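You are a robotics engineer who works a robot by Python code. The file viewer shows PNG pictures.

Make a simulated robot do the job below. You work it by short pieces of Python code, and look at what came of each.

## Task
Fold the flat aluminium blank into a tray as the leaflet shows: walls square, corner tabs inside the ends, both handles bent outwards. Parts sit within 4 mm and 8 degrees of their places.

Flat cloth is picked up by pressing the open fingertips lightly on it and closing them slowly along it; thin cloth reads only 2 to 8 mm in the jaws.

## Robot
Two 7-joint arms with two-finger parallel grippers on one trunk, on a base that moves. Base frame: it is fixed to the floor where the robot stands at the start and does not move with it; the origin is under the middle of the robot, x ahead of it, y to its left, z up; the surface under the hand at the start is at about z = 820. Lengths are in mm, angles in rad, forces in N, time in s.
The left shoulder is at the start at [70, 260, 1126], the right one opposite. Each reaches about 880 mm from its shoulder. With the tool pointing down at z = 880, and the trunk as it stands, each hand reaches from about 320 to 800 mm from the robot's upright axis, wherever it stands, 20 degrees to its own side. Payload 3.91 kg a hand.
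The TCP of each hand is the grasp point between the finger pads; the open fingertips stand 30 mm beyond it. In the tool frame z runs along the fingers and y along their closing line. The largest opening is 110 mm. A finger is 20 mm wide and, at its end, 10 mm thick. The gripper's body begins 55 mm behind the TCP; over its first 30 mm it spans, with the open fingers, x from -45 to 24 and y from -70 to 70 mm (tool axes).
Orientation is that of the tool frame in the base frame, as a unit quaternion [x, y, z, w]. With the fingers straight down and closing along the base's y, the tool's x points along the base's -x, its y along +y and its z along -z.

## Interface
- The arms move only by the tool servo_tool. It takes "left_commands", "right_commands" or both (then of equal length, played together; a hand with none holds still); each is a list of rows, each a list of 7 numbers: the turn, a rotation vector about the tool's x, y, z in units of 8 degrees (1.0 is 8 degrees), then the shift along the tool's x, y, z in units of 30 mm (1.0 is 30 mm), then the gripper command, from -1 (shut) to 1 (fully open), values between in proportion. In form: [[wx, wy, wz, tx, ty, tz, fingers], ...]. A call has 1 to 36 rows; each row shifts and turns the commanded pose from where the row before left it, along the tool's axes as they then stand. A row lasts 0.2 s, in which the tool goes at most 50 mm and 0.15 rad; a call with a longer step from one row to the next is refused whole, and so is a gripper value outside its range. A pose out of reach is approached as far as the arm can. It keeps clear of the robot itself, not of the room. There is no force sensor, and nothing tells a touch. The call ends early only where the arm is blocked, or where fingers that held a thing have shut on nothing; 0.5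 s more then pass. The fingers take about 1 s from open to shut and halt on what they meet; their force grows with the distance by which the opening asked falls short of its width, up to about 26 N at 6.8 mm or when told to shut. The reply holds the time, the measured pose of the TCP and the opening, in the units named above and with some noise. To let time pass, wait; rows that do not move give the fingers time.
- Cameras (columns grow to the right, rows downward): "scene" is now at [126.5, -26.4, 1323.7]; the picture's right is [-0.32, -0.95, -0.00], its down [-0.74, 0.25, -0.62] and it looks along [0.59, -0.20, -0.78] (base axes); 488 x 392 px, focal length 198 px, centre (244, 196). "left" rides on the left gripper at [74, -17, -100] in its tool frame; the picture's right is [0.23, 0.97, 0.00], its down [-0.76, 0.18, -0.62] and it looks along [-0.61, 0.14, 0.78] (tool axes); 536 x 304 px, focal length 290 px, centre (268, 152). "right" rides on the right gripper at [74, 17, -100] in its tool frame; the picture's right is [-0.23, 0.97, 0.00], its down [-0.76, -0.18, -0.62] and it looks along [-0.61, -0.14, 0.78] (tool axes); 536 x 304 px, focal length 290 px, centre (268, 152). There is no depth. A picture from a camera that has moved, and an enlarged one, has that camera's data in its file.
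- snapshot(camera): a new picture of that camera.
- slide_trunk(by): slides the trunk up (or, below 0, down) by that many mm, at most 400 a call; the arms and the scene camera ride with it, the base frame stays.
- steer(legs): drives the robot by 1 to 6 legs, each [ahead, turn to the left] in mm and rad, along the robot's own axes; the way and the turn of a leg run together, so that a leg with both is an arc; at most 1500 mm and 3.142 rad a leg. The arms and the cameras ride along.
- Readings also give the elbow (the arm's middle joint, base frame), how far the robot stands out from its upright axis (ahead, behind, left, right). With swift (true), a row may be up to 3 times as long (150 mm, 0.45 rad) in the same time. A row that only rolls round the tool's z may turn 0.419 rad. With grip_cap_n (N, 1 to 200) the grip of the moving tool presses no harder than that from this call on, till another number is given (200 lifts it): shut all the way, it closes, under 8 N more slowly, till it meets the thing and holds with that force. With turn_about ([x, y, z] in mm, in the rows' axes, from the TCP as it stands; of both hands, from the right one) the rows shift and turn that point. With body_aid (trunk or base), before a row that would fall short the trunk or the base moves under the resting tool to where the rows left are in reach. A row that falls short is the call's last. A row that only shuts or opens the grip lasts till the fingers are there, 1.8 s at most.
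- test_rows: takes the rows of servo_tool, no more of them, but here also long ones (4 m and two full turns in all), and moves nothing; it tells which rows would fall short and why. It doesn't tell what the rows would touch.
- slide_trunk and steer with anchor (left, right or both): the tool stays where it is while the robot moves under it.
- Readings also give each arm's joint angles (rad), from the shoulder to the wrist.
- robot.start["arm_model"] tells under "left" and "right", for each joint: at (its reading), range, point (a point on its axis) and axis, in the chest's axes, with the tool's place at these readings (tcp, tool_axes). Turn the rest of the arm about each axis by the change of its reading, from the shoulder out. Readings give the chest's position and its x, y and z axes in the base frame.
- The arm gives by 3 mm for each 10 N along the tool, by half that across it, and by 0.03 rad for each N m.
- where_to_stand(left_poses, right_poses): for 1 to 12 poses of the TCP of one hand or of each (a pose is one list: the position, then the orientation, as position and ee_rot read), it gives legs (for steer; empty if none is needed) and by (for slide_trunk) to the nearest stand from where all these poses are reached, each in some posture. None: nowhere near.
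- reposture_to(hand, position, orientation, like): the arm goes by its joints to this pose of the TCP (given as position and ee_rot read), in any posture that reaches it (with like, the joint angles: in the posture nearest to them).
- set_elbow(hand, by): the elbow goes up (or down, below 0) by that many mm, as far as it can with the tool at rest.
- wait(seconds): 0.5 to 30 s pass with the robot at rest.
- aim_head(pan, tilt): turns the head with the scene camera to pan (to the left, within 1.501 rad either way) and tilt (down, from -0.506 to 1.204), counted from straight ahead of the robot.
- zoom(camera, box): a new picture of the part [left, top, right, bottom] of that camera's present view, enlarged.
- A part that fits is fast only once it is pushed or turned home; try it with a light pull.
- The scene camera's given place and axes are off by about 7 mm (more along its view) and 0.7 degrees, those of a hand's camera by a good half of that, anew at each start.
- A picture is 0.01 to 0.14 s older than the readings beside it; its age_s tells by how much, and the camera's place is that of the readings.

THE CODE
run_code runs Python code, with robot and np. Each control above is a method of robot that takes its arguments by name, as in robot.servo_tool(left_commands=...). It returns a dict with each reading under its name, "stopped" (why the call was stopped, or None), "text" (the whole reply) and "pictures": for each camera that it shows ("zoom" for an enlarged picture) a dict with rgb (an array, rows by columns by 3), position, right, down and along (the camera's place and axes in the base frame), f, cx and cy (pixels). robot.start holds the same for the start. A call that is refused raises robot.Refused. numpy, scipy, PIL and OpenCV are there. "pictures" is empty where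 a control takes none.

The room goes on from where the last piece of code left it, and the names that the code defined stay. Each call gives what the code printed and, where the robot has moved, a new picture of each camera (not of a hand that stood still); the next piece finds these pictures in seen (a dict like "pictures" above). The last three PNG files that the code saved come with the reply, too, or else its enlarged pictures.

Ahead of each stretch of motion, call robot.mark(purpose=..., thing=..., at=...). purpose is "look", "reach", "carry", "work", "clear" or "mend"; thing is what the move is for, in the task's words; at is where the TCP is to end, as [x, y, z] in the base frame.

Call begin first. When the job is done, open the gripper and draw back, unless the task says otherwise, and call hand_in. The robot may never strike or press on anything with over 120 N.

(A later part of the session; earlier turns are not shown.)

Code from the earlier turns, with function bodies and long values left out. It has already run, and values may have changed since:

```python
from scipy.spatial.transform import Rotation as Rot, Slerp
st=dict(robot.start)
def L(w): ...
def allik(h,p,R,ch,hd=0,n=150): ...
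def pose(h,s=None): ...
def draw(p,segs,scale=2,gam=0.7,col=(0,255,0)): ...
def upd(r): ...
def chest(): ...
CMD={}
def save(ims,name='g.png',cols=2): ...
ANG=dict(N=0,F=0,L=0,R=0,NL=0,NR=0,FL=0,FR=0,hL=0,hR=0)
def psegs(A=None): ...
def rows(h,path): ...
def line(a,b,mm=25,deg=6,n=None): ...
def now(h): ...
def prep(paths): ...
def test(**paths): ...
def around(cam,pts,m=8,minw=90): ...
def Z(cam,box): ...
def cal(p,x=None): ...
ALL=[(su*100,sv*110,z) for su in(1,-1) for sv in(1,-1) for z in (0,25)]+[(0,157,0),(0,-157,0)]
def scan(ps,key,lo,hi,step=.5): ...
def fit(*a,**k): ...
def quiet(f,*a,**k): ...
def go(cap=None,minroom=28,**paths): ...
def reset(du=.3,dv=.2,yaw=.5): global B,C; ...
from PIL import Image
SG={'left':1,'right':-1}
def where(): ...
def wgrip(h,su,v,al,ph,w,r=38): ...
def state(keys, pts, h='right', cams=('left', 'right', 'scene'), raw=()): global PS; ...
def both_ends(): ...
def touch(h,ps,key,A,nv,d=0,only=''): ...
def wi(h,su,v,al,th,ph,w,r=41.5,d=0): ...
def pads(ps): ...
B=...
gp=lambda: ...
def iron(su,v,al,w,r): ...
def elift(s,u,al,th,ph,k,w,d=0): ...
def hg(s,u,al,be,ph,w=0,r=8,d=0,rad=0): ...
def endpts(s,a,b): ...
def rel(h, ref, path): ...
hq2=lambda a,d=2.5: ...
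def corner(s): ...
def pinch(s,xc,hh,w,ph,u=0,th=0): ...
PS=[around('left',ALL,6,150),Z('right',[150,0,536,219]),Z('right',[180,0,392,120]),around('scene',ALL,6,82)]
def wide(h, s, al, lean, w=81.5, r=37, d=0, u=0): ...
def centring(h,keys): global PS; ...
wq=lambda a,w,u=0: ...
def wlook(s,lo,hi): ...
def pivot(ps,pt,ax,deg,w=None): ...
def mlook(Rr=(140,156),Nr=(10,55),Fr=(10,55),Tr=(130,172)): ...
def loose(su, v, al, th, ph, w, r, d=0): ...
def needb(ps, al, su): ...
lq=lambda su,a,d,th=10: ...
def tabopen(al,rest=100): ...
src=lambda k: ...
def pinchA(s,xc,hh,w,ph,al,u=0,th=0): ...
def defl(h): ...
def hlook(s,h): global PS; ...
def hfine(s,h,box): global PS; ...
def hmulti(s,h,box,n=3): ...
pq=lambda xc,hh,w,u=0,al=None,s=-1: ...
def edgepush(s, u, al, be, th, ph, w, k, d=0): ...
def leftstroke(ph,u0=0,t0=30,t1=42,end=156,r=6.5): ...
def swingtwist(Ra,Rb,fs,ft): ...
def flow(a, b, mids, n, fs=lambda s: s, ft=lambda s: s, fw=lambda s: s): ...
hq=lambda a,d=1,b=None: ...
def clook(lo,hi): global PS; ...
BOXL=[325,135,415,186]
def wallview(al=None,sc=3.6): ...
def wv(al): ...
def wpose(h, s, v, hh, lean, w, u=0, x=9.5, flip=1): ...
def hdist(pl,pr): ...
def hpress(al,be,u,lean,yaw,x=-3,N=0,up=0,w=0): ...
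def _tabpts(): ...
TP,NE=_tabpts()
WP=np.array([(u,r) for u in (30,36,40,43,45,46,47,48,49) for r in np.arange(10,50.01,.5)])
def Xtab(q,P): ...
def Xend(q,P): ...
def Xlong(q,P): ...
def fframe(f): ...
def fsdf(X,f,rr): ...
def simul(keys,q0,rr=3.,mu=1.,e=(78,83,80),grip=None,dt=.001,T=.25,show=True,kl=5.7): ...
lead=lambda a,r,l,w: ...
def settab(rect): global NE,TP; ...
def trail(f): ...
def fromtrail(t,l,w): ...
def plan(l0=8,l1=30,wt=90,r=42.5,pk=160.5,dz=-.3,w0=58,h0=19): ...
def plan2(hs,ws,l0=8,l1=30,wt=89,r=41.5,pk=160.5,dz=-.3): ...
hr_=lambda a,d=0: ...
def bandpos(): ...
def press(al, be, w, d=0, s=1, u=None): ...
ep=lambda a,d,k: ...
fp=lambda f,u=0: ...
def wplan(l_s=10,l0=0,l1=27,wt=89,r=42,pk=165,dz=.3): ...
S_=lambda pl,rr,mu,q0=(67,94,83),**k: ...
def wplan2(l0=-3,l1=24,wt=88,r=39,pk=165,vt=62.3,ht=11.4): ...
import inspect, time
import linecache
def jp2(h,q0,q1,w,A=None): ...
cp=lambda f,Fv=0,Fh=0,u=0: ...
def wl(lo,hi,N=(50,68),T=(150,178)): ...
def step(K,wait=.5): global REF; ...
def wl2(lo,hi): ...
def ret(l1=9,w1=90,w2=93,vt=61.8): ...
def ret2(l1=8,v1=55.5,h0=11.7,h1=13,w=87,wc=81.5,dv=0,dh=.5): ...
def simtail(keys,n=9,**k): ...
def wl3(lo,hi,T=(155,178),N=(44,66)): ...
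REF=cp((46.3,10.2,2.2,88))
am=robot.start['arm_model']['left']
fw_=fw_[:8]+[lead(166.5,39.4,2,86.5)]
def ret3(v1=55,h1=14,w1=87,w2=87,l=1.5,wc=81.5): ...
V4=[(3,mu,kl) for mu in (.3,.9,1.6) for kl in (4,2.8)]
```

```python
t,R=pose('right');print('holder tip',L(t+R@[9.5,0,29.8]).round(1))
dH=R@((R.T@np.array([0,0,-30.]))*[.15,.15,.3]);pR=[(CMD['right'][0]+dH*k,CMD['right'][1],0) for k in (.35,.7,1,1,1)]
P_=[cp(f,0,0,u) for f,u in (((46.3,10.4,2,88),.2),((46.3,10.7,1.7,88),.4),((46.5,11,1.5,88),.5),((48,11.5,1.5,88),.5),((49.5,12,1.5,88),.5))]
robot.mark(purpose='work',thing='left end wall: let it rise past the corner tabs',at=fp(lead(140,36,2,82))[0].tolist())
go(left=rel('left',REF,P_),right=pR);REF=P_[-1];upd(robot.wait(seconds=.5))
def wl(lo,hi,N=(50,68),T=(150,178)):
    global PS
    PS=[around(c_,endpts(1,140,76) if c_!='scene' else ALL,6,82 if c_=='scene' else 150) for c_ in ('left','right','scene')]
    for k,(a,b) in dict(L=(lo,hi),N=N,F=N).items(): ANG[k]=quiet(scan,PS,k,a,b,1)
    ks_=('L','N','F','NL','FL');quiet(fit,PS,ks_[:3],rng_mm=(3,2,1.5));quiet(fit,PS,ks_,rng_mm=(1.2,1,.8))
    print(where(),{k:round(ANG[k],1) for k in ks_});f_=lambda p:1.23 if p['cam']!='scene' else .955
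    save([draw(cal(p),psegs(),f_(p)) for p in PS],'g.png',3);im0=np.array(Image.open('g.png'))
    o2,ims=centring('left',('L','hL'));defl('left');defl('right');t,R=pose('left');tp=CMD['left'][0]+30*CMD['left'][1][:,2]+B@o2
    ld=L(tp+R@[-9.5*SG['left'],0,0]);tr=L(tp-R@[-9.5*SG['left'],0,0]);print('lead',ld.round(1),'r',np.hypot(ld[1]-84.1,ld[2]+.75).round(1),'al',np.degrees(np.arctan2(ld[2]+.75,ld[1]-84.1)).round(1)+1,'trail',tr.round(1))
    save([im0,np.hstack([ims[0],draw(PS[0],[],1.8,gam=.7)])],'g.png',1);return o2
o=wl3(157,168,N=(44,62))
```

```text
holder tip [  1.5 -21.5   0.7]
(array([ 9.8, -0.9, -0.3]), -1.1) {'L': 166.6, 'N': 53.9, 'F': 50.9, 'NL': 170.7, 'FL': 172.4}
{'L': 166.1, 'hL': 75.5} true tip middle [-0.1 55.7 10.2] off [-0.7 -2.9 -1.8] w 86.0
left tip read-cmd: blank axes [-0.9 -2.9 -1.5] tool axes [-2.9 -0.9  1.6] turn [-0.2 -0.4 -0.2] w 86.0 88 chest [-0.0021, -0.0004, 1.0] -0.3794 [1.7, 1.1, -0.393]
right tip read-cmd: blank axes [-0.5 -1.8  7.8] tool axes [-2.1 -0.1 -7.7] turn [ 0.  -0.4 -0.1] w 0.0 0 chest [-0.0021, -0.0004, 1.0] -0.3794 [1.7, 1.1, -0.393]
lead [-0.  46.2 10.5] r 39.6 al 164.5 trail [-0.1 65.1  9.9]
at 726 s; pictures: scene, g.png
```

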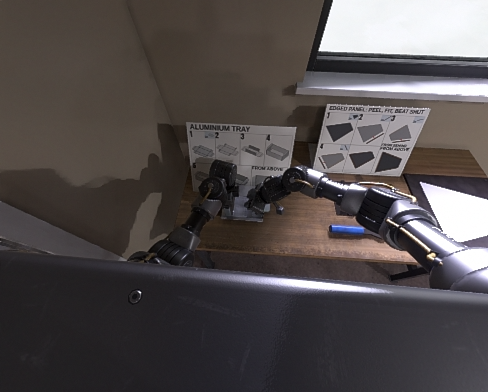

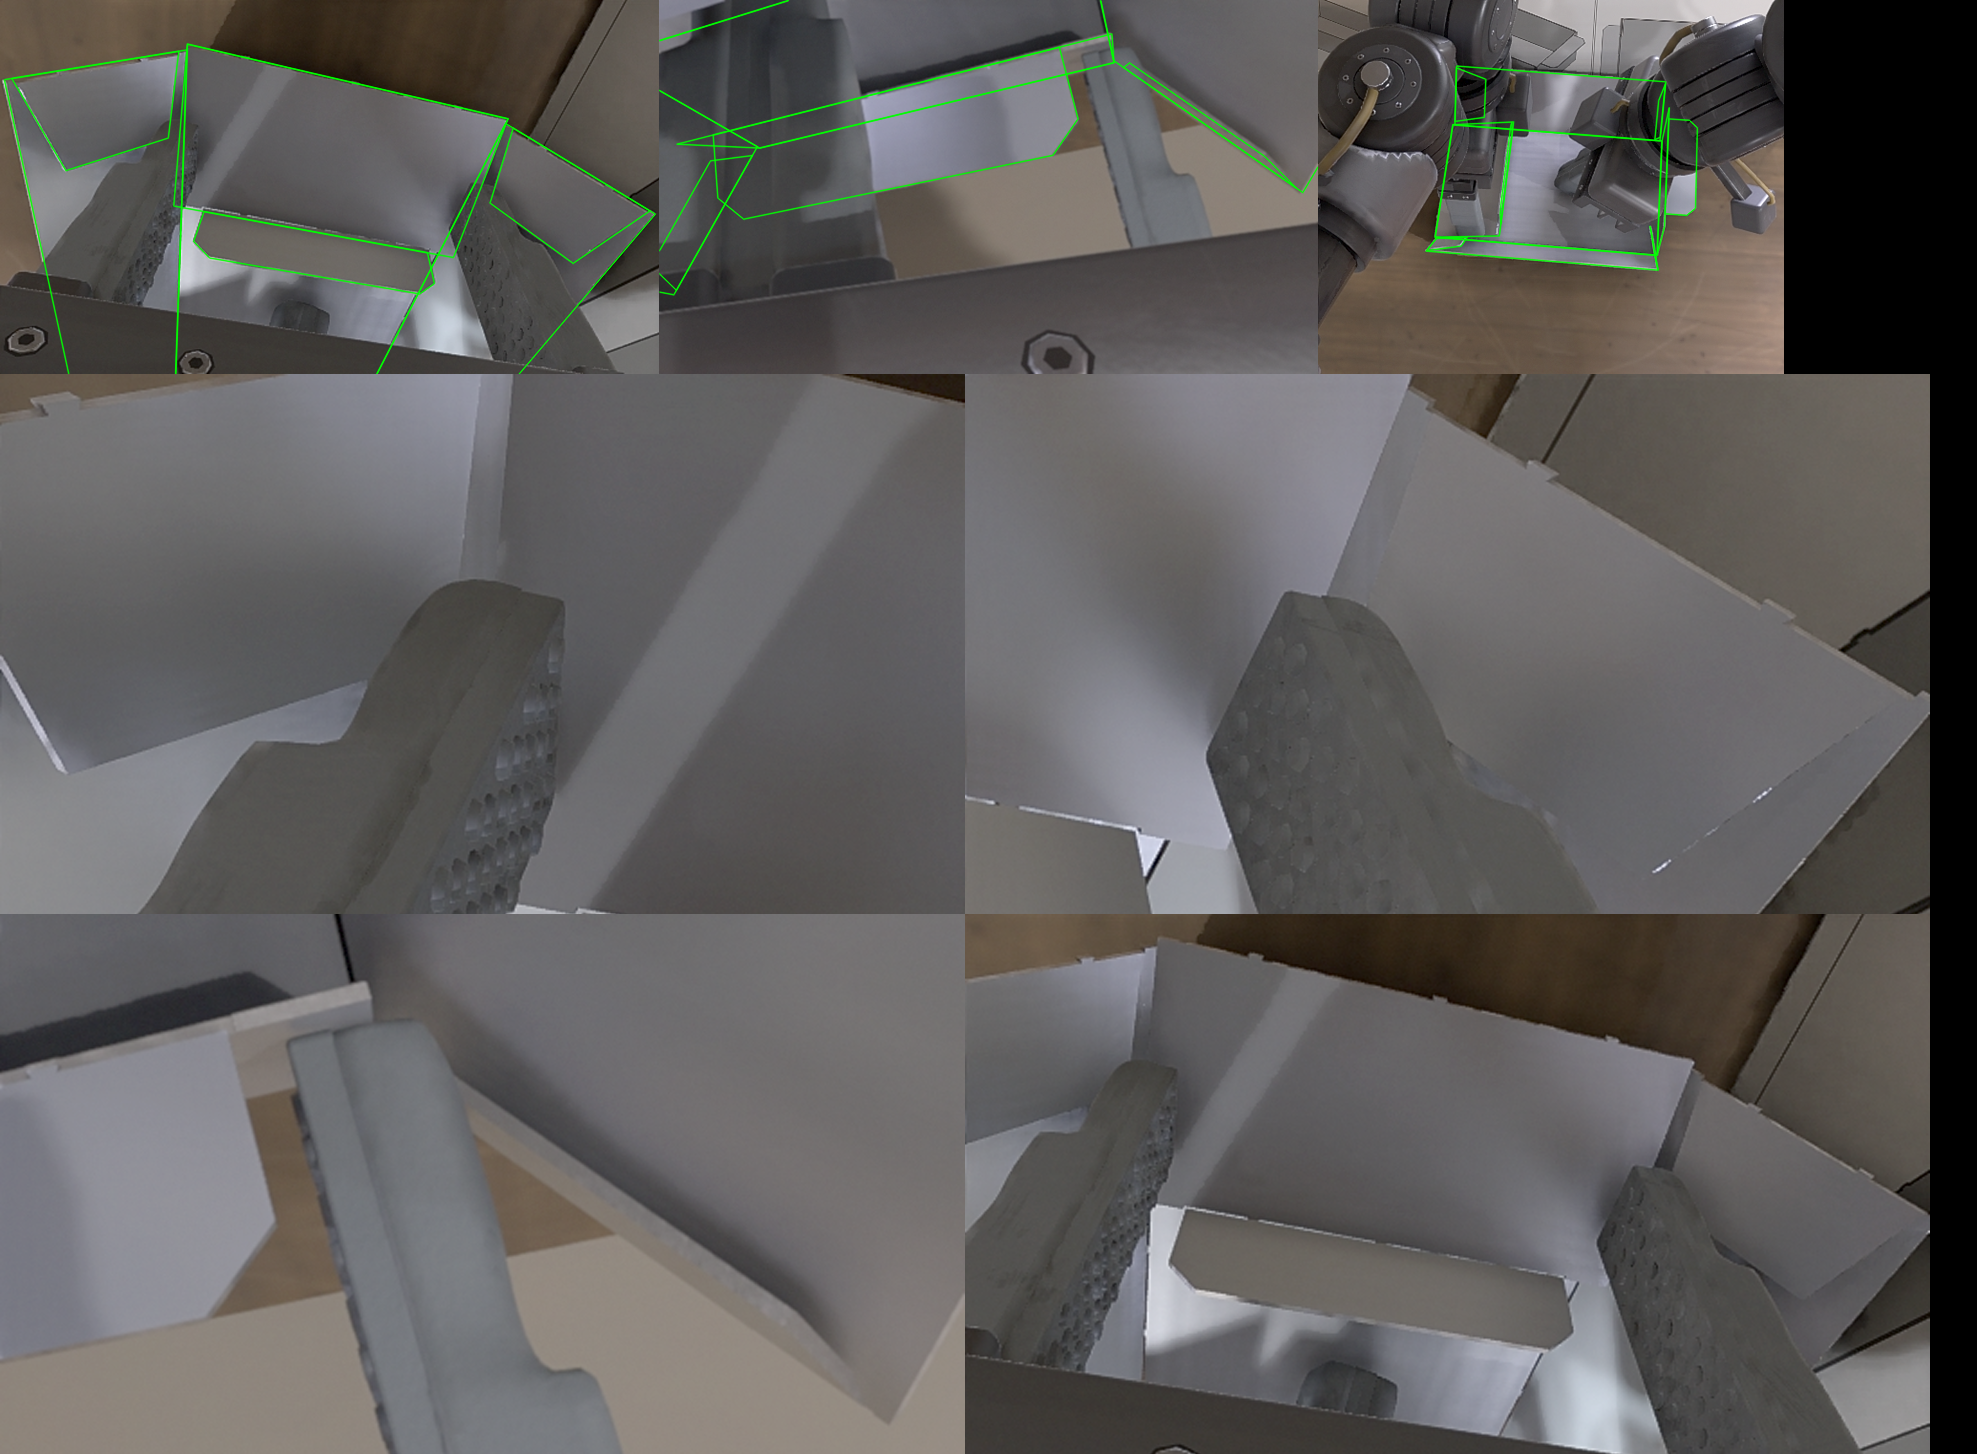

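```python
import re
def tq(**paths):
    paths=prep(paths);return robot.test_rows(**{h+'_commands':rows(h,v) for h,v in paths.items()})['text']
ch,hd=chest();fwd=np.array([np.cos(hd),np.sin(hd),0])
def eq(ps,back_=0,turn=0,up=0):
    # the tool's pose as seen from a robot that has backed, turned right and raised its trunk
    T=Rot.from_euler('z',turn,degrees=True).as_matrix();return (T@(ps[0]+fwd*back_)-[0,0,up],T@ps[1],ps[2])
def maxlean(**k):
    f0=(46.3,10.2,0,88);P0=line(now('left'),eq(cp(f0),**k),n=6);ls=(7,14,21,28)
    t=tq(left=P0+[eq(cp(fromtrail((64,10),l,88)),**k) for l in ls])
    if t.startswith('every'): return '>=28'
    m=re.search(r'\(row (\d+): ([^;]*); short by ([\d.]+) mm and ([\d.]+) rad',t)
    if not m: return t
    i=int(m.group(1))-7
    return ('%.0f'%(ls[i]-np.degrees(float(m.group(4)))) if i>=0 else 'row%d'%(i+7))+' '+m.group(2)[-14:]
for k in (dict(),dict(up=15),dict(up=-60),dict(back_=40),dict(back_=80),dict(back_=110),dict(back_=-50),dict(turn=5),dict(turn=10),dict(turn=15),dict(turn=20),dict(turn=8,back_=50)):
    print(k,maxlean(**k))
```

```text
{} 4 e robot's body
{'up': 15} 3 e robot's body
{'up': -60} >=28
{'back_': 40} >=28
{'back_': 80} >=28
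{'back_': 110} >=28
{'back_': -50} 14 e robot's body
{'turn': 5} 8 e robot's body
{'turn': 10} 21 e robot's body
{'turn': 15} >=28
{'turn': 20} >=28
{'turn': 8, 'back_': 50} 11 e robot's body
at 726 s; pictures: scene
```

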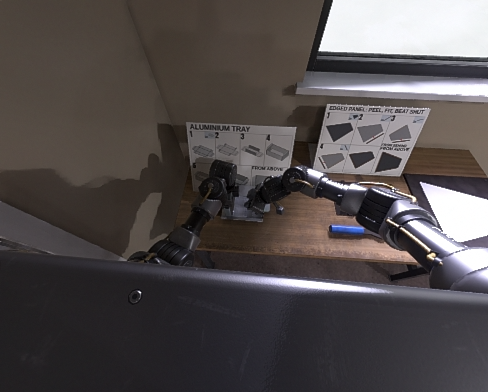

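```python
ch,hd=chest()
for dz in (-20,-35,-50):
    for l in (2,12,21):
        ps=eq(cp(fromtrail((64,10),l,88)),up=dz);Q,mg,el=allik('left',ps[0],ps[1],ch,hd,1200);ok=(Q[:,0]<1.2)&(Q[:,5]<-1.0)&(np.abs(Q[:,2])<1.5)&(Q[:,1]>-.14);Q,mg=Q[ok],mg[ok]
        print(dz,l,len(Q),end=': ')
        if len(Q):
            o_=np.argsort(Q[:,4]);print(*[str(Q[i].round(2)) for i in o_[np.linspace(0,len(o_)-1,3).astype(int)]])
        else: print()
for dz in (-15,-25,-35,-45,-55): print(dz,maxlean(up=dz))
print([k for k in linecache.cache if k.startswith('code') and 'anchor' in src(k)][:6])
```

```text
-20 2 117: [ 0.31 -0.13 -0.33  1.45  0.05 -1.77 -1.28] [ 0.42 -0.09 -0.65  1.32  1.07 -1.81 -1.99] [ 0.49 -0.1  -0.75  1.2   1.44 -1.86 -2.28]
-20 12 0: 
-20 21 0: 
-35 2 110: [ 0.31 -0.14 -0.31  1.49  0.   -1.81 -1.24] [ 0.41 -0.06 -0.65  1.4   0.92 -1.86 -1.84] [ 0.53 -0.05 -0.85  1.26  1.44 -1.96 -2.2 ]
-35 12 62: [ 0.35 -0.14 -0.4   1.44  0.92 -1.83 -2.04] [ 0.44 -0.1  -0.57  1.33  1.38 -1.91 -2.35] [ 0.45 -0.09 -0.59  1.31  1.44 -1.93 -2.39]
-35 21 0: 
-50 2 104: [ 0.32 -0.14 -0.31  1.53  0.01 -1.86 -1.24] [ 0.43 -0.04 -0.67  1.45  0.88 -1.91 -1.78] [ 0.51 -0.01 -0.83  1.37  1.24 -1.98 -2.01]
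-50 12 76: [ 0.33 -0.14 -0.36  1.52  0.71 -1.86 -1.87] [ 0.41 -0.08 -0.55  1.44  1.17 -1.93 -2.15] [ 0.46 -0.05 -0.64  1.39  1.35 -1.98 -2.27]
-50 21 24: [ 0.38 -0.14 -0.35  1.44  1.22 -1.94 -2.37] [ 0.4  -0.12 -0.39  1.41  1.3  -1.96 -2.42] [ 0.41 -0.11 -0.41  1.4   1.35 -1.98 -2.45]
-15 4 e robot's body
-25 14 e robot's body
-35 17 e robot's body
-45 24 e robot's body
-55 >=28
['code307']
at 726 s; pictures: scene
```

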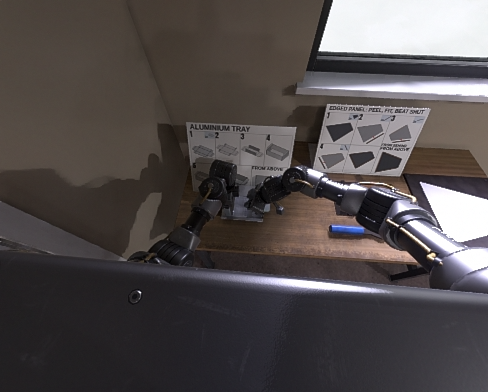

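```python
step([((47.5,11.5,1.8,88),0,0,.2),((45.8,11.3,2,88),0,0,0)],wait=0)
pre={h:pose(h) for h in CMD}
r=upd(robot.slide_trunk(by=-18,anchor='both'));print(r['stopped'],st['left_joint angles'],st['chest position'],st['chest axes'][2],st['t'])
for h in CMD: print(h,((pose(h)[0]-pre[h][0])@B).round(1))
o=wl3(160,170,N=(44,62))
```

```text
None [0.304, -0.129, -0.34, 1.443, 0.086, -1.761, -1.295] [-1.4, -0.7, 1394.5] [-0.0018, -0.0001, 1.0] 727.5
left [-1.5 -0.3  0. ]
right [-0.   0.1  0. ]
(array([ 9.2, -1.1, -0.3]), -1.1) {'L': 166.3, 'N': 53.5, 'F': 51.1, 'NL': 170.7, 'FL': 173.2}
{'L': 165.9, 'hL': 75.6} true tip middle [-0.2 55.7 10.3] off [-1.1  0.6 -1. ] w 86.1
left tip read-cmd: blank axes [-2.   0.4 -0.8] tool axes [ 0.4 -2.   0.8] turn [-0.   0.1 -0. ] w 86.1 88 chest [-0.0018, -0.0001, 1.0] -0.3791 [1.7, 1.1, -0.393]
right tip read-cmd: blank axes [-0.5 -1.6  7.8] tool axes [-2.3 -0.  -7.6] turn [ 0.  -0.4 -0.2] w 0.0 0 chest [-0.0018, -0.0001, 1.0] -0.3791 [1.7, 1.1, -0.393]
lead [-0.2 46.2 10.6] r 39.5 al 164.3 trail [-0.2 65.2 10. ]
at 728 s; pictures: scene, g.png
```

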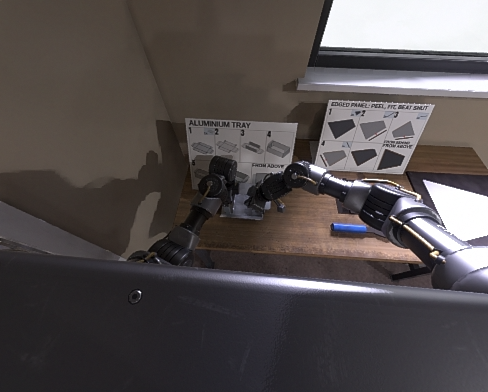

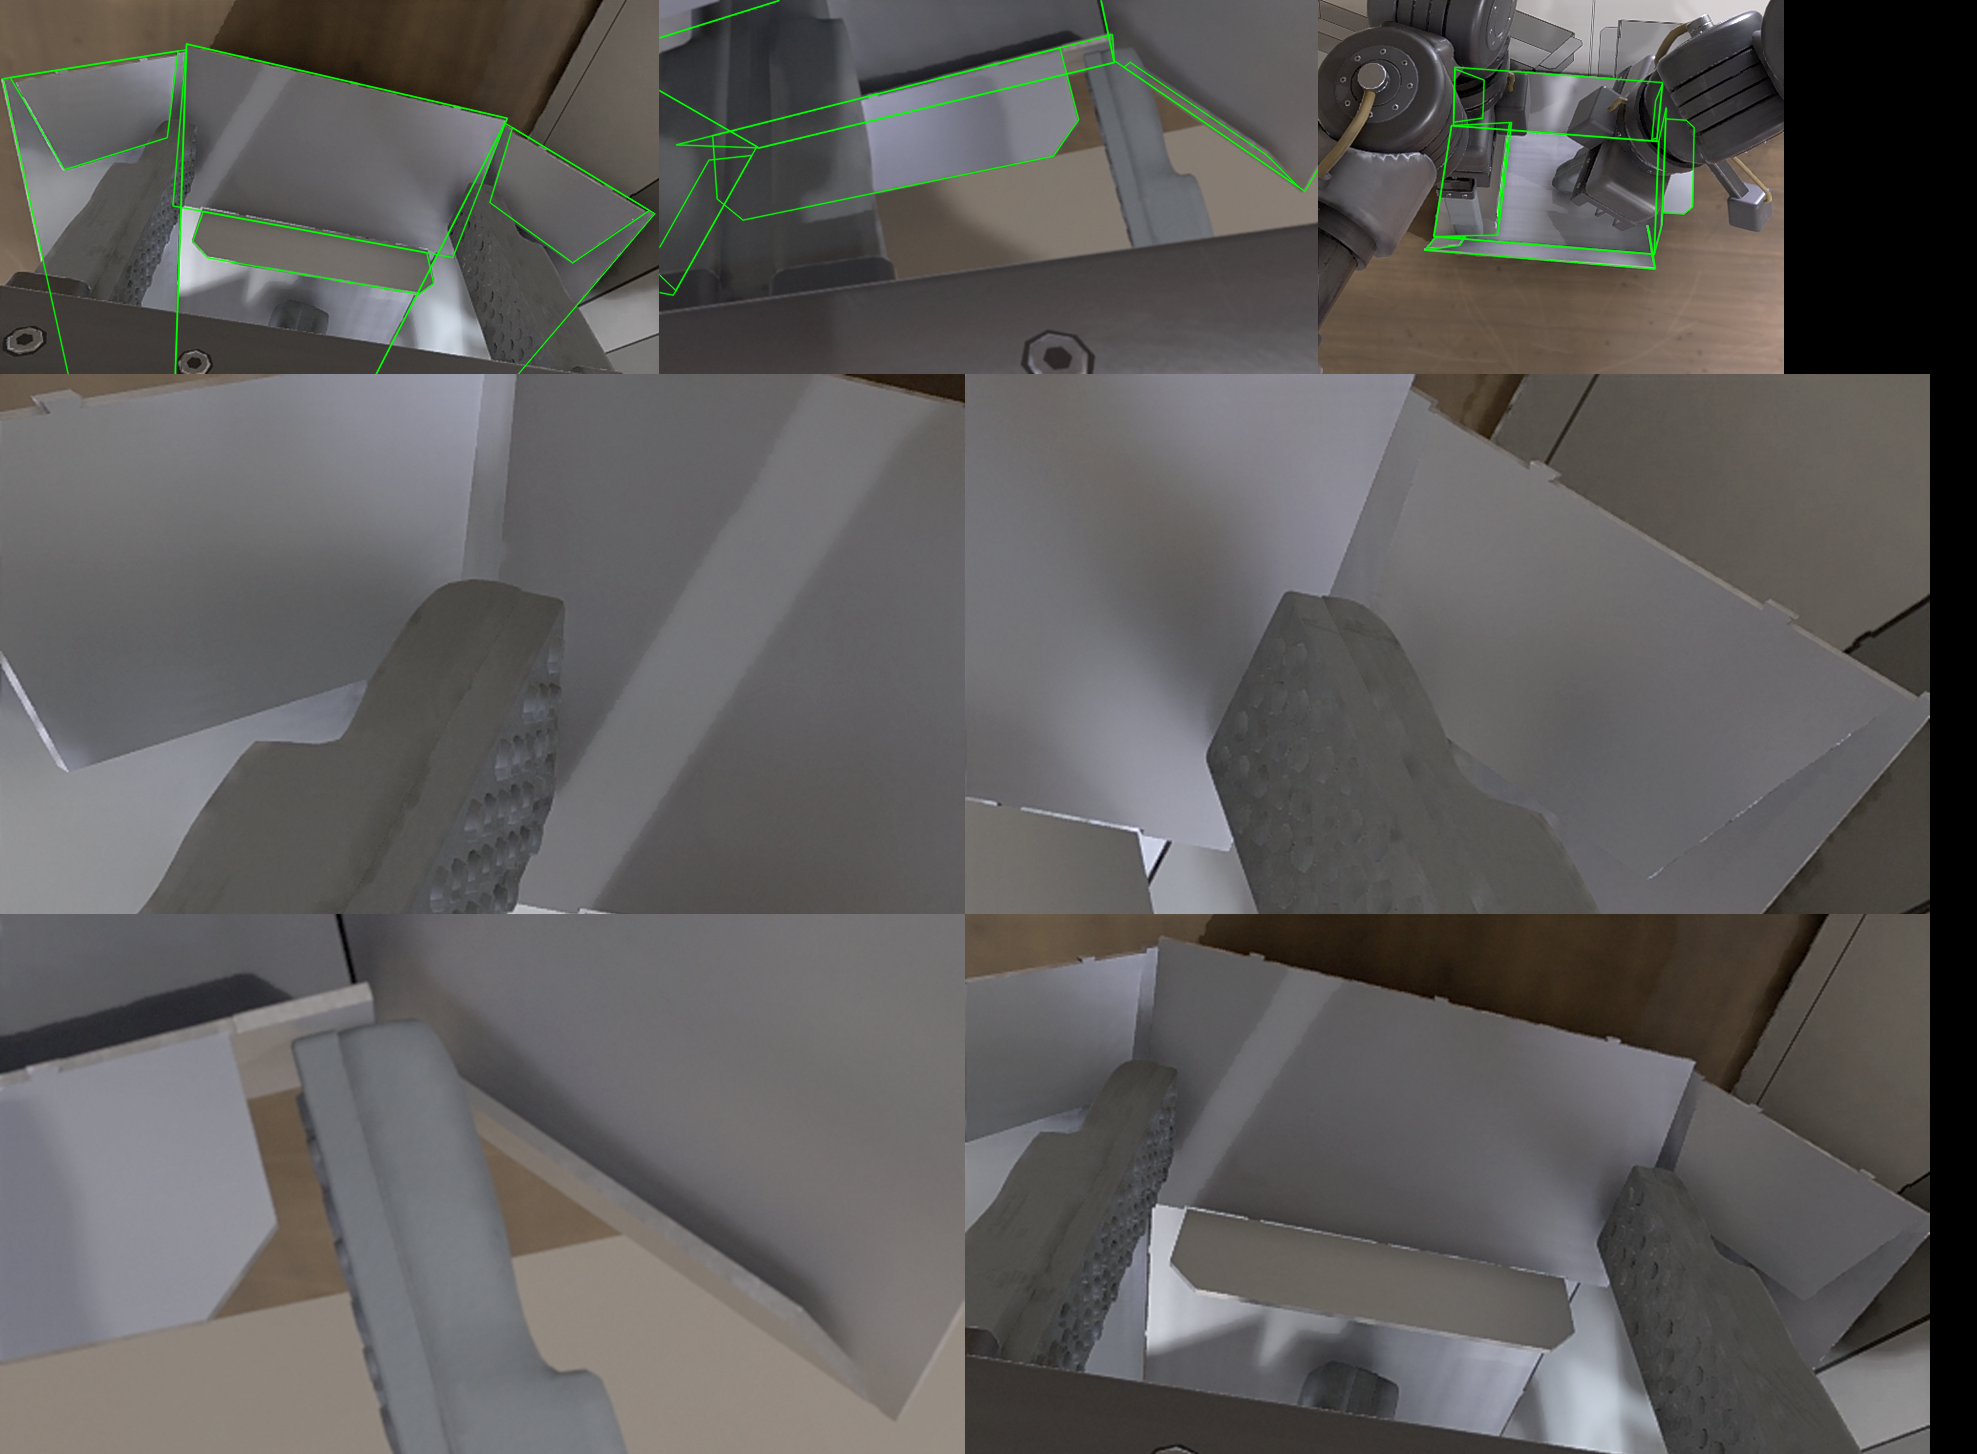

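```python
r=upd(robot.slide_trunk(by=-34,anchor='both'));print(r['stopped'],st['left_joint angles'],st['chest position'],st['chest axes'][2],st['t'])
o=wl3(160,170,N=(44,62))
for dl in (3.3,4,5.5,7.3):
    ls=np.arange(2+dl,25.5,dl);print(ls.round(1),tq(left=rel('left',REF,[cp(fromtrail((65-(l-2)/8,10.5+(l-2)/20),l,88)) for l in ls])))
```

```text
None [0.323, -0.122, -0.361, 1.531, 0.115, -1.868, -1.3] [-1.9, 1.2, 1361.4] [-0.0016, 0.0003, 1.0] 728.6
(array([ 9.4, -0.8, -0.3]), -1.0) {'L': 166.4, 'N': 53.3, 'F': 50.9, 'NL': 171.9, 'FL': 173.6}
{'L': 165.0, 'hL': 80.0} true tip middle [-0.2 55.9 10.3] off [-1.  1. -1.] w 86.1
left tip read-cmd: blank axes [-2.   0.4 -0.6] tool axes [ 0.4 -2.   0.6] turn [-0.1  0.1 -0.2] w 86.1 88 chest [-0.0016, 0.0003, 1.0] -0.3791 [1.7, 1.1, -0.393]
right tip read-cmd: blank axes [-0.5 -1.6  7.7] tool axes [-2.3 -0.1 -7.6] turn [ 0.2 -0.2 -0.1] w 0.0 0 chest [-0.0016, 0.0003, 1.0] -0.3791 [1.7, 1.1, -0.393]
lead [-0.2 46.4 10.6] r 39.4 al 164.3 trail [-0.2 65.4 10. ]
[ 5.3  8.6 11.9 15.2 18.5 21.8 25.1] every row is in reach
[ 6. 10. 14. 18. 22.] every row is in reach
[ 7.5 13.  18.5 24. ] every row is in reach
[ 9.3 16.6 23.9] every row is in reach
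at 729 s; pictures: scene, g.png
```

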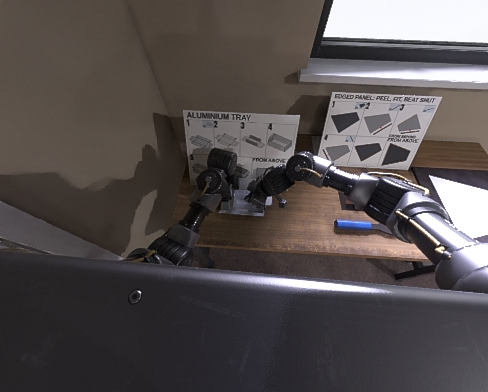

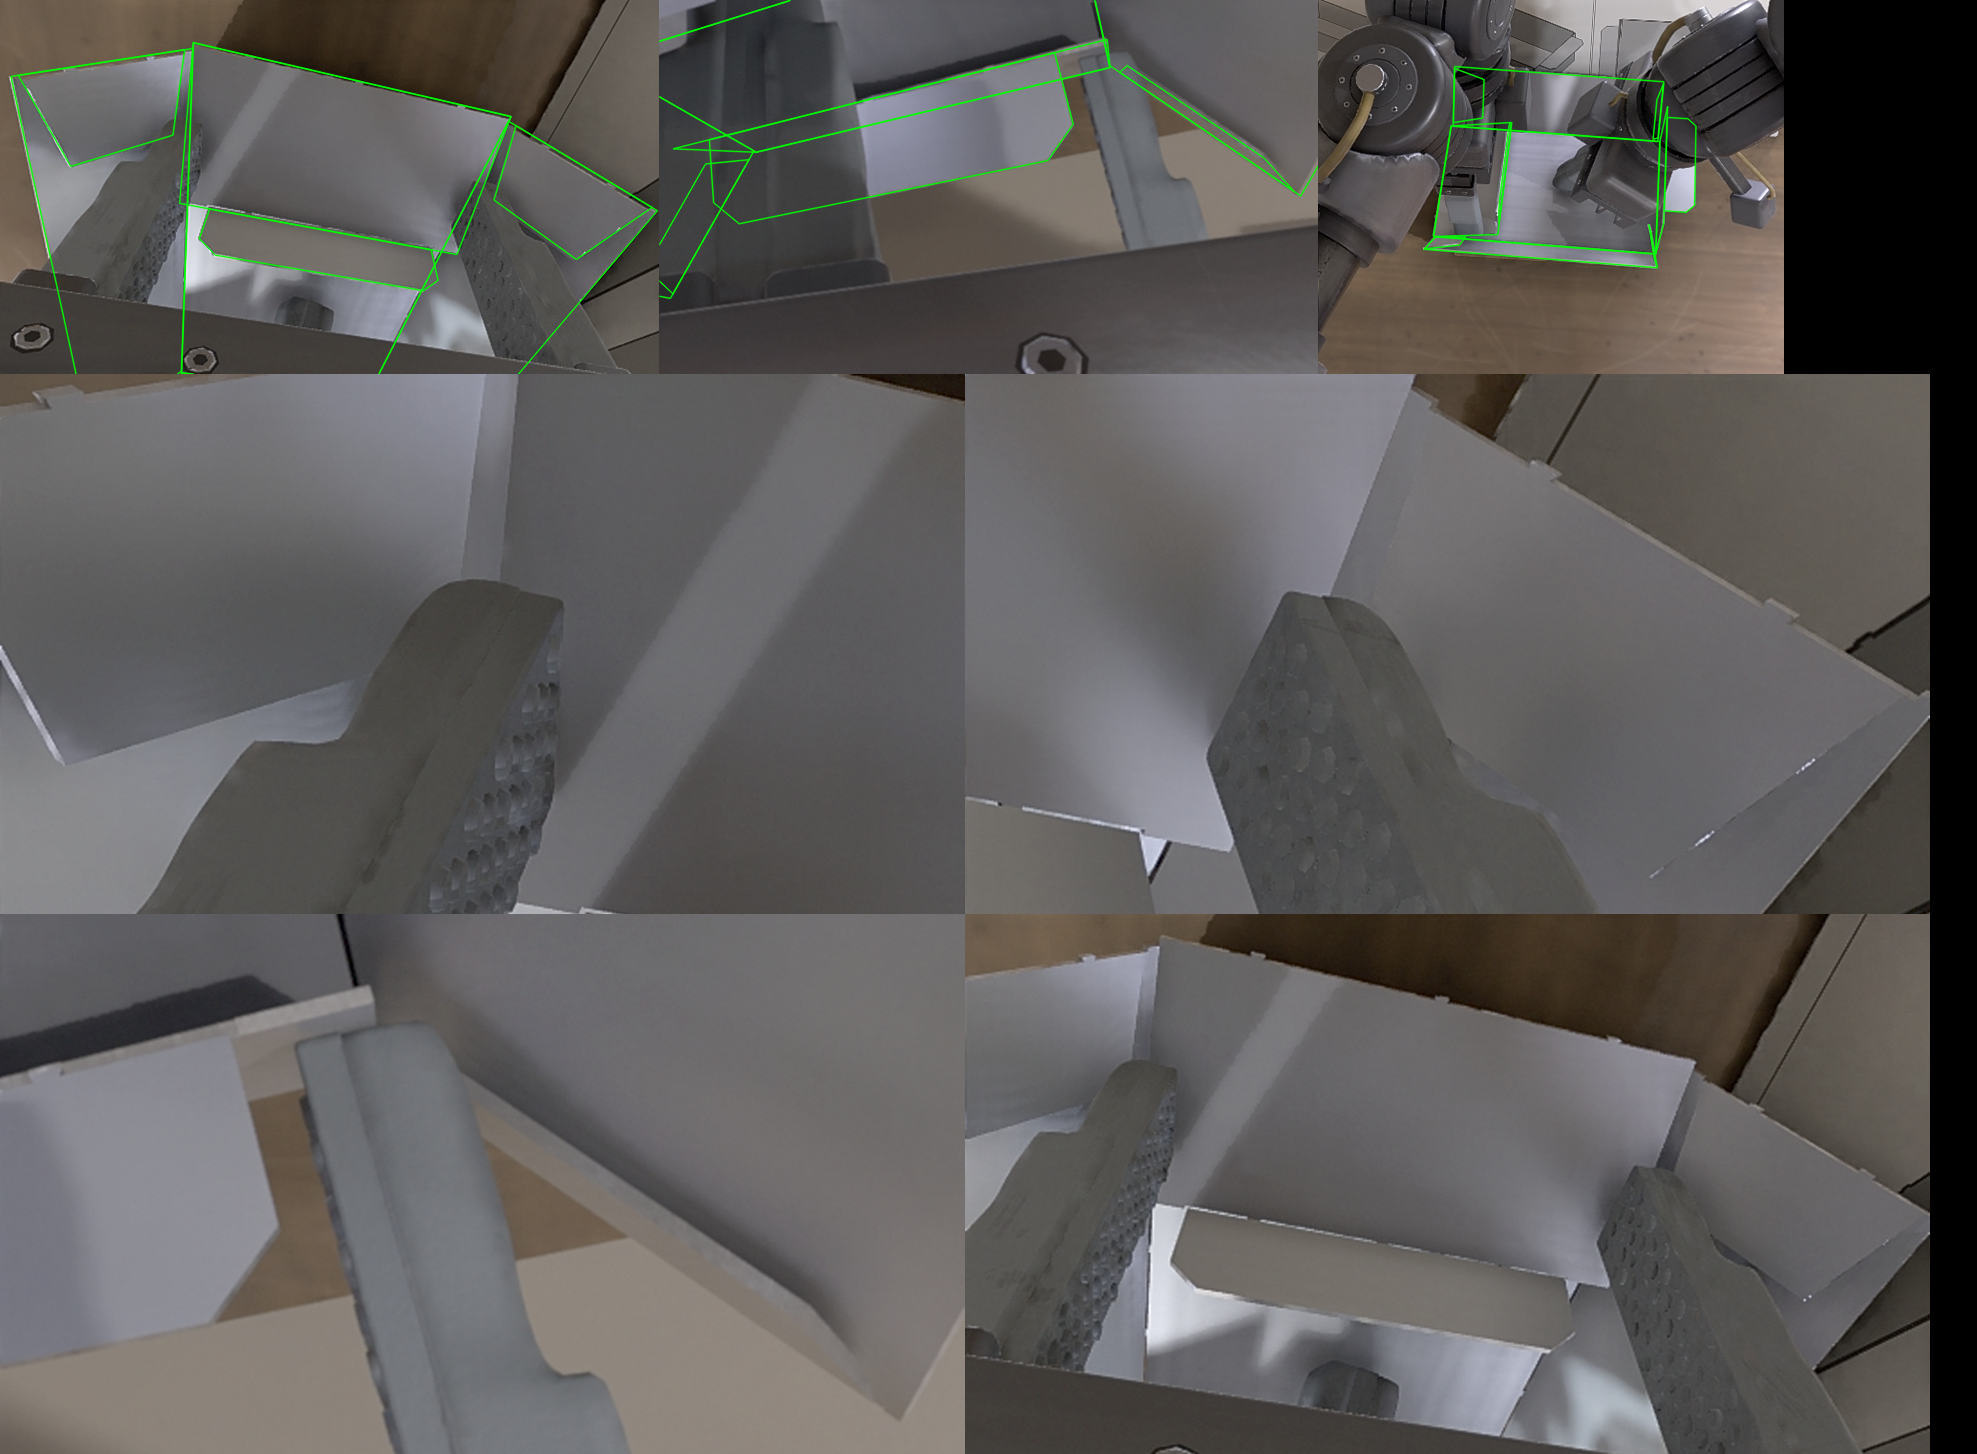

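```python
ch,hd=chest();t,R=pose('left');Q,mg,el=allik('left',t,R,ch,hd,1500);ok=(Q[:,0]<1.2)&(Q[:,5]<-1.0)&(np.abs(Q[:,2])<1.5);Q,el=Q[ok],el[ok]
for q5 in (-.8,-.5,-.2,.11,.4,.7,.9,1.1,1.25): i=np.argmin(np.abs(Q[:,4]-q5));print(Q[i].round(2),el[i].round(1))
print(st['left_elbow'],L(np.array(st['left_elbow'])).round(1));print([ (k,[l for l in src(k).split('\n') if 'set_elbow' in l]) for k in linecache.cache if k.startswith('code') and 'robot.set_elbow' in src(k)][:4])
```

```text
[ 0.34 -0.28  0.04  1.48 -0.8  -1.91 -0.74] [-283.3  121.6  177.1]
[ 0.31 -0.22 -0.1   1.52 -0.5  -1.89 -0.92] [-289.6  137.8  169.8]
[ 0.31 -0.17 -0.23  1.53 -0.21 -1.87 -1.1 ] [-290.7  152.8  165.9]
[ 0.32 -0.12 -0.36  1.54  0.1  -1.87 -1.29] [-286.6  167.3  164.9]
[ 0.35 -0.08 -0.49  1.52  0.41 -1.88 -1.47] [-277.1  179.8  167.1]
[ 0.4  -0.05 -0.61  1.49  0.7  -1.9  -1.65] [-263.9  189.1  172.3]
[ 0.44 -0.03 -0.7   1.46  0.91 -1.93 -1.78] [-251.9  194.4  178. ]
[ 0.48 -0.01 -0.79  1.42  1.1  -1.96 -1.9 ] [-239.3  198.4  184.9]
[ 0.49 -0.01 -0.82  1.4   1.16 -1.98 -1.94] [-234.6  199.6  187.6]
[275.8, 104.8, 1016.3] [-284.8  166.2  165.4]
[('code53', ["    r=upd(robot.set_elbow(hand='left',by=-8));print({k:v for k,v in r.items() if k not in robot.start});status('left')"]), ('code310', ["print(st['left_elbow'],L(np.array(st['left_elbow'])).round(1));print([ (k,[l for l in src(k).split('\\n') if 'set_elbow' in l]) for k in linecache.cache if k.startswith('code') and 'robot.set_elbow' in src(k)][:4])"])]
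at 729 s; pictures: none, as the robot has not moved
```

```python
r=upd(robot.set_elbow(hand='left',by=13));print(r['stopped'],{k:v for k,v in r.items() if k not in robot.start and 'allow' not in k},st['left_joint angles'],st['left_elbow'],st['t'])
o=wl3(160,170,N=(44,62))
```

```text
None {} [0.398, -0.049, -0.614, 1.485, 0.723, -1.902, -1.67] [307.8, 117.8, 1019.3] 729.8
(array([ 9.9, -0.4, -0.3]), -1.0) {'L': 165.4, 'N': 51.6, 'F': 50.9, 'NL': 171.9, 'FL': 172.4}
{'L': 165.1, 'hL': 79.2} true tip middle [-0.8 54.8 11. ] off [-1.   0.5 -0.2] w 86.5
left tip read-cmd: blank axes [-1.1  0.5 -0. ] tool axes [ 0.5 -1.1  0. ] turn [ 0.  -0.  -0.3] w 86.5 88 chest [-0.0019, 0.0003, 1.0] -0.3792 [1.7, 1.1, -0.393]
right tip read-cmd: blank axes [-0.4 -1.5  7.8] tool axes [-2.3 -0.1 -7.6] turn [ 0.3 -0.4 -0.1] w 0.0 0 chest [-0.0019, 0.0003, 1.0] -0.3792 [1.7, 1.1, -0.393]
lead [-0.8 45.3 11.4] r 40.6 al 163.6 trail [-0.9 64.3 10.7]
at 730 s; pictures: scene, g.png
```

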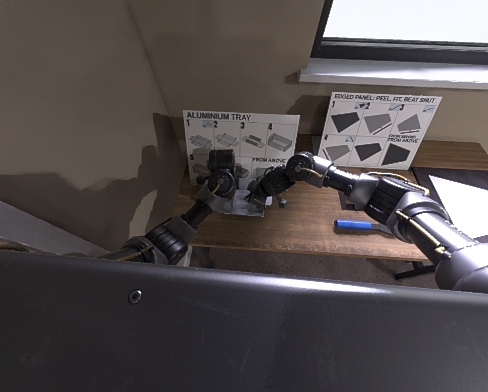

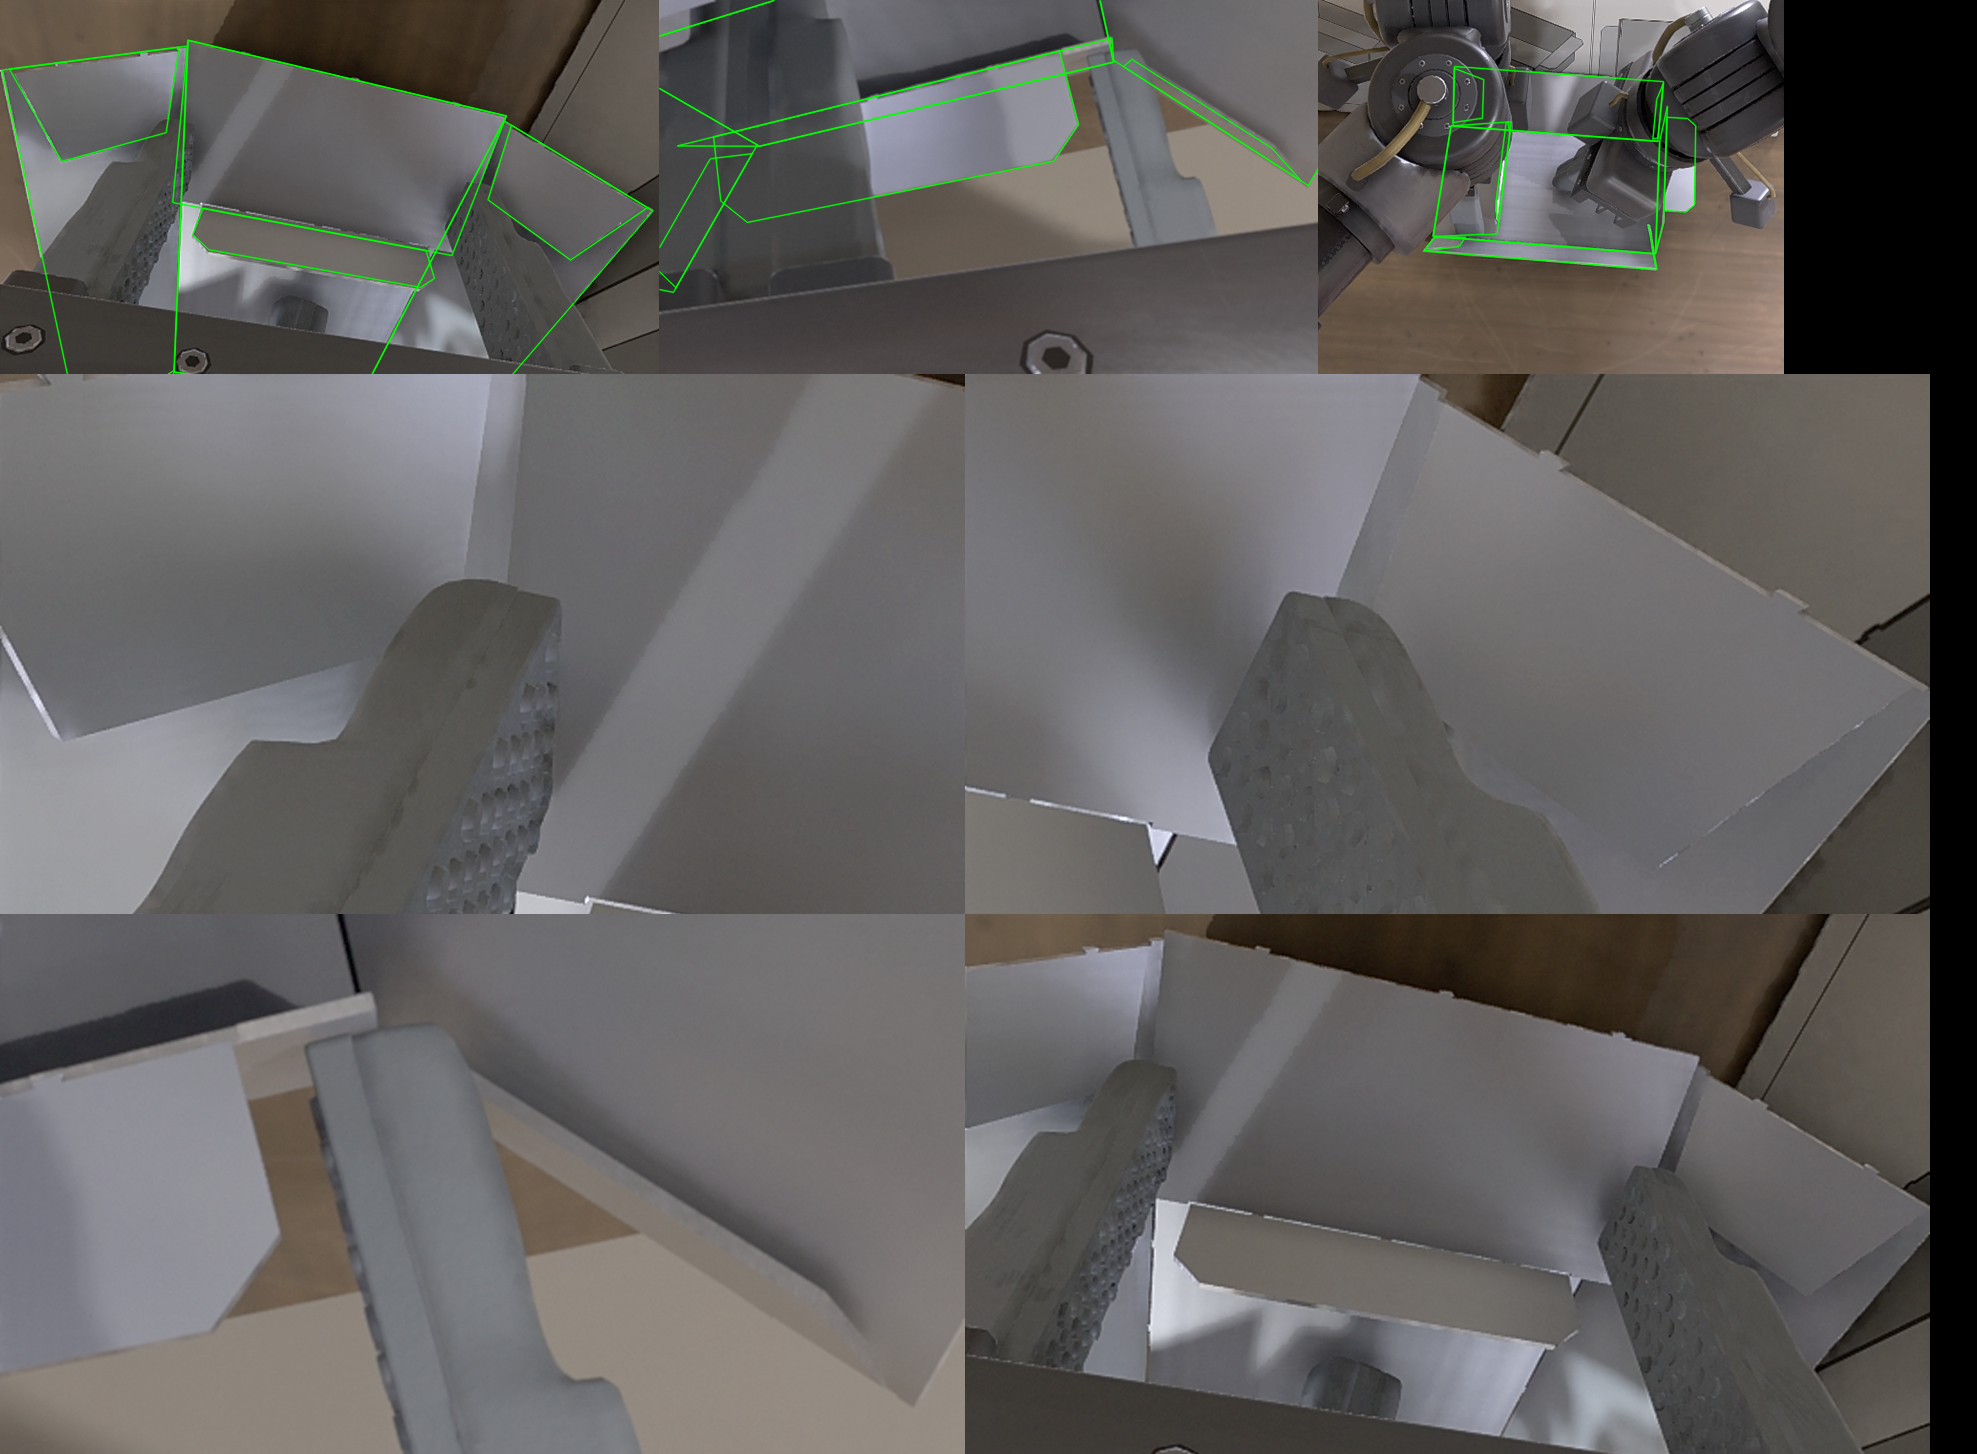

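```python
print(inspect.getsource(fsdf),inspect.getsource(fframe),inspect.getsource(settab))
obs=[((61.8,169.8,156.7),(48.4,16.1,0,84.3)),((59,171.8,160.8),(47.6,14.1,0,87.2)),((57.2,173,163.2),(47.2,12.9,0,87.3)),((55.1,173,165.4),(46.8,11.4,0,86.9)),((52.3,172,166.4),(46.2,10.5,2,86.1)),((51.2,172.2,165.3),(45.3,11.4,2,86.5))]
for q_,f in obs:
    f=(f[0],f[1]-1.3,f[2],f[3]);q_=np.array(q_);print(q_,[round(float(fsdf(Xtab(q_,TP),f,rr)[0])-.7,2) for rr in (.3,1,3)],round(float(fsdf(Xend(q_,WP),f,1)[0])-.7,2))
```

```text
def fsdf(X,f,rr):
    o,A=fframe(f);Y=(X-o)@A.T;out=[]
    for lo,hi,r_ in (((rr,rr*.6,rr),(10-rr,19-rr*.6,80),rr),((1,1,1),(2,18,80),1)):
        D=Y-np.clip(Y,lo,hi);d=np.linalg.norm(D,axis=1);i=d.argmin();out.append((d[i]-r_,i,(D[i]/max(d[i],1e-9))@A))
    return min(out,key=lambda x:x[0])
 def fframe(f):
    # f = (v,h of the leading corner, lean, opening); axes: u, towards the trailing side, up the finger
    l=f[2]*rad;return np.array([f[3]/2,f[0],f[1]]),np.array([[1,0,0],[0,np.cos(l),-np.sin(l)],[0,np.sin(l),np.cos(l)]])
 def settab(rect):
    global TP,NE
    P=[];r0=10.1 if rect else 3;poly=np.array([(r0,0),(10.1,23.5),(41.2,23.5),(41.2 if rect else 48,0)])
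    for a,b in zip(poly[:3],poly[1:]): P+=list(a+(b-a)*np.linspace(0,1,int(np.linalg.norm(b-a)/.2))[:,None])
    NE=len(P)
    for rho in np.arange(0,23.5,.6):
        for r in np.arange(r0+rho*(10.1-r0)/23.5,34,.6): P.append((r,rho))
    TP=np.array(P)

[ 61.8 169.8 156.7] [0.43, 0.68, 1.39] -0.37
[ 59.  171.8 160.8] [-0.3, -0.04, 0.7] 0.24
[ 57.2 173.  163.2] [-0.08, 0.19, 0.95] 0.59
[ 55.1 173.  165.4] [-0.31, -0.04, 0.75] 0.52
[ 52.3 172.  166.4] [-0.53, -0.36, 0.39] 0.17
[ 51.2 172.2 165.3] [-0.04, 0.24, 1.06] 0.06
at 730 s; pictures: none, as the robot has not moved
```

```python
f_now=(45.3,10.0,2,86.6);Q0=(51.2,172.4,165.2);E0=(78,85,81.5)
def S2(keys,mu,kl,show=False,q0=None,f0=None):
    r_=simul([f0 or f_now]+keys,q0 or Q0,rr=1,mu=mu,kl=kl,dt=.0005,show=show,e=E0,lim=172.5);return '%.0f%s'%(r_[0],r_[2][0])
def cand(l=22,t1=(62.5,11.3),t2=(61.5,15.5),w1=86.8,w2=86.8,wc=81.5):
    return [fromtrail(((64.3+t1[0])/2,(9.4+t1[1])/2),(l+2)/2,86.8),fromtrail(t1,l,w1),fromtrail(t2,l,w2),fromtrail(t2,l,wc),lead(142,43,l-4,wc),lead(130,41,l-8,wc),lead(110,39,10,wc)]
V5=[(mu,kl) for mu in (1,2,3) for kl in (6.5,4.5)];print(V5);t0=time.time()
for kw in (dict(),dict(w2=90),dict(t2=(61.5,13.5)),dict(t2=(61.5,13.5),w2=90),dict(t1=(65,10),t2=(61.5,14)),dict(t1=(67,9),t2=(62,14)),dict(t1=(69,8.5),t2=(64,13))):
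    c_=cand(**kw);print(kw,'wall',round(180-np.degrees(np.arctan2(c_[2][1],84.1-c_[2][0])),1),[S2(c_,*v) for v in V5])
print(time.time()-t0)
```

```text
[(1, 6.5), (1, 4.5), (2, 6.5), (2, 4.5), (3, 6.5), (3, 4.5)]
{} wall 150.6 ['51i', '51i', '51i', '51i', '51i', '51i']
{'w2': 90} wall 150.6 ['51i', '51i', '51i', '51i', '51i', '51i']
{'t2': (61.5, 13.5)} wall 152.9 ['51i', '51i', '51i', '51i', '51i', '51i']
{'t2': (61.5, 13.5), 'w2': 90} wall 152.9 ['51i', '51i', '51i', '51i', '51i', '50i']
{'t1': (65, 10), 't2': (61.5, 14)} wall 152.3 ['51i', '51i', '51i', '51i', '51i', '51i']
{'t1': (67, 9), 't2': (62, 14)} wall 152.0 ['51i', '51i', '51i', '51i', '51i', '51i']
{'t1': (69, 8.5), 't2': (64, 13)} wall 151.9 ['51i', '51i', '51i', '51i', '51i', '51i']
73.0820677280426
at 730 s; pictures: none, as the robot has not moved
```

```python
KP=[(fromtrail((64.3,11.0),5.5,88),0,0,.3),(fromtrail((63.9,11.4),9,88),0,0,.5),(fromtrail((63.5,11.8),12.5,88),0,0,.6)]
print(tq(left=rel('left',REF,[cp(*k) for k in KP]+[cp(fromtrail((63,12.3),17,88)),cp(fromtrail((62.8,12.6),22,88)),cp(fromtrail((62.3,17),22,88)),cp(lead(142,43,18,82)),cp(lead(130,41,14,82)),cp(lead(110,39,10,82)),cp(lead(80,39,10,82))])))
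step(KP,wait=0);print(st['left_joint angles'])
o=wl3(155,166,N=(44,62))
```

```text
every row is in reach
[0.33, -0.134, -0.367, 1.527, 0.716, -1.874, -1.866]
(array([ 9.9, -2.1, -0.3]), -1.5) {'L': 165.8, 'N': 51.6, 'F': 43.6, 'NL': 173.0, 'FL': 175.9}
{'L': 165.0, 'hL': 78.7} true tip middle [-0.7 55.8 12.3] off [-1.   0.1 -1.8] w 86.7
left tip read-cmd: blank axes [-1.9  0.1 -2.3] tool axes [ 0.6 -1.9  2.2] turn [-0.   0.2 -0. ] w 86.7 88 chest [-0.0021, 0.0003, 1.0] -0.3792 [1.7, 1.1, -0.393]
right tip read-cmd: blank axes [-0.4 -1.5  7.8] tool axes [-2.3 -0.1 -7.6] turn [ 0.3 -0.4 -0.1] w 0.0 0 chest [-0.0021, 0.0003, 1.0] -0.3792 [1.7, 1.1, -0.393]
lead [-0.6 46.5 14.3] r 40.5 al 159.2 trail [-0.8 65.  10.3]
at 731 s; pictures: scene, left, g.png
```

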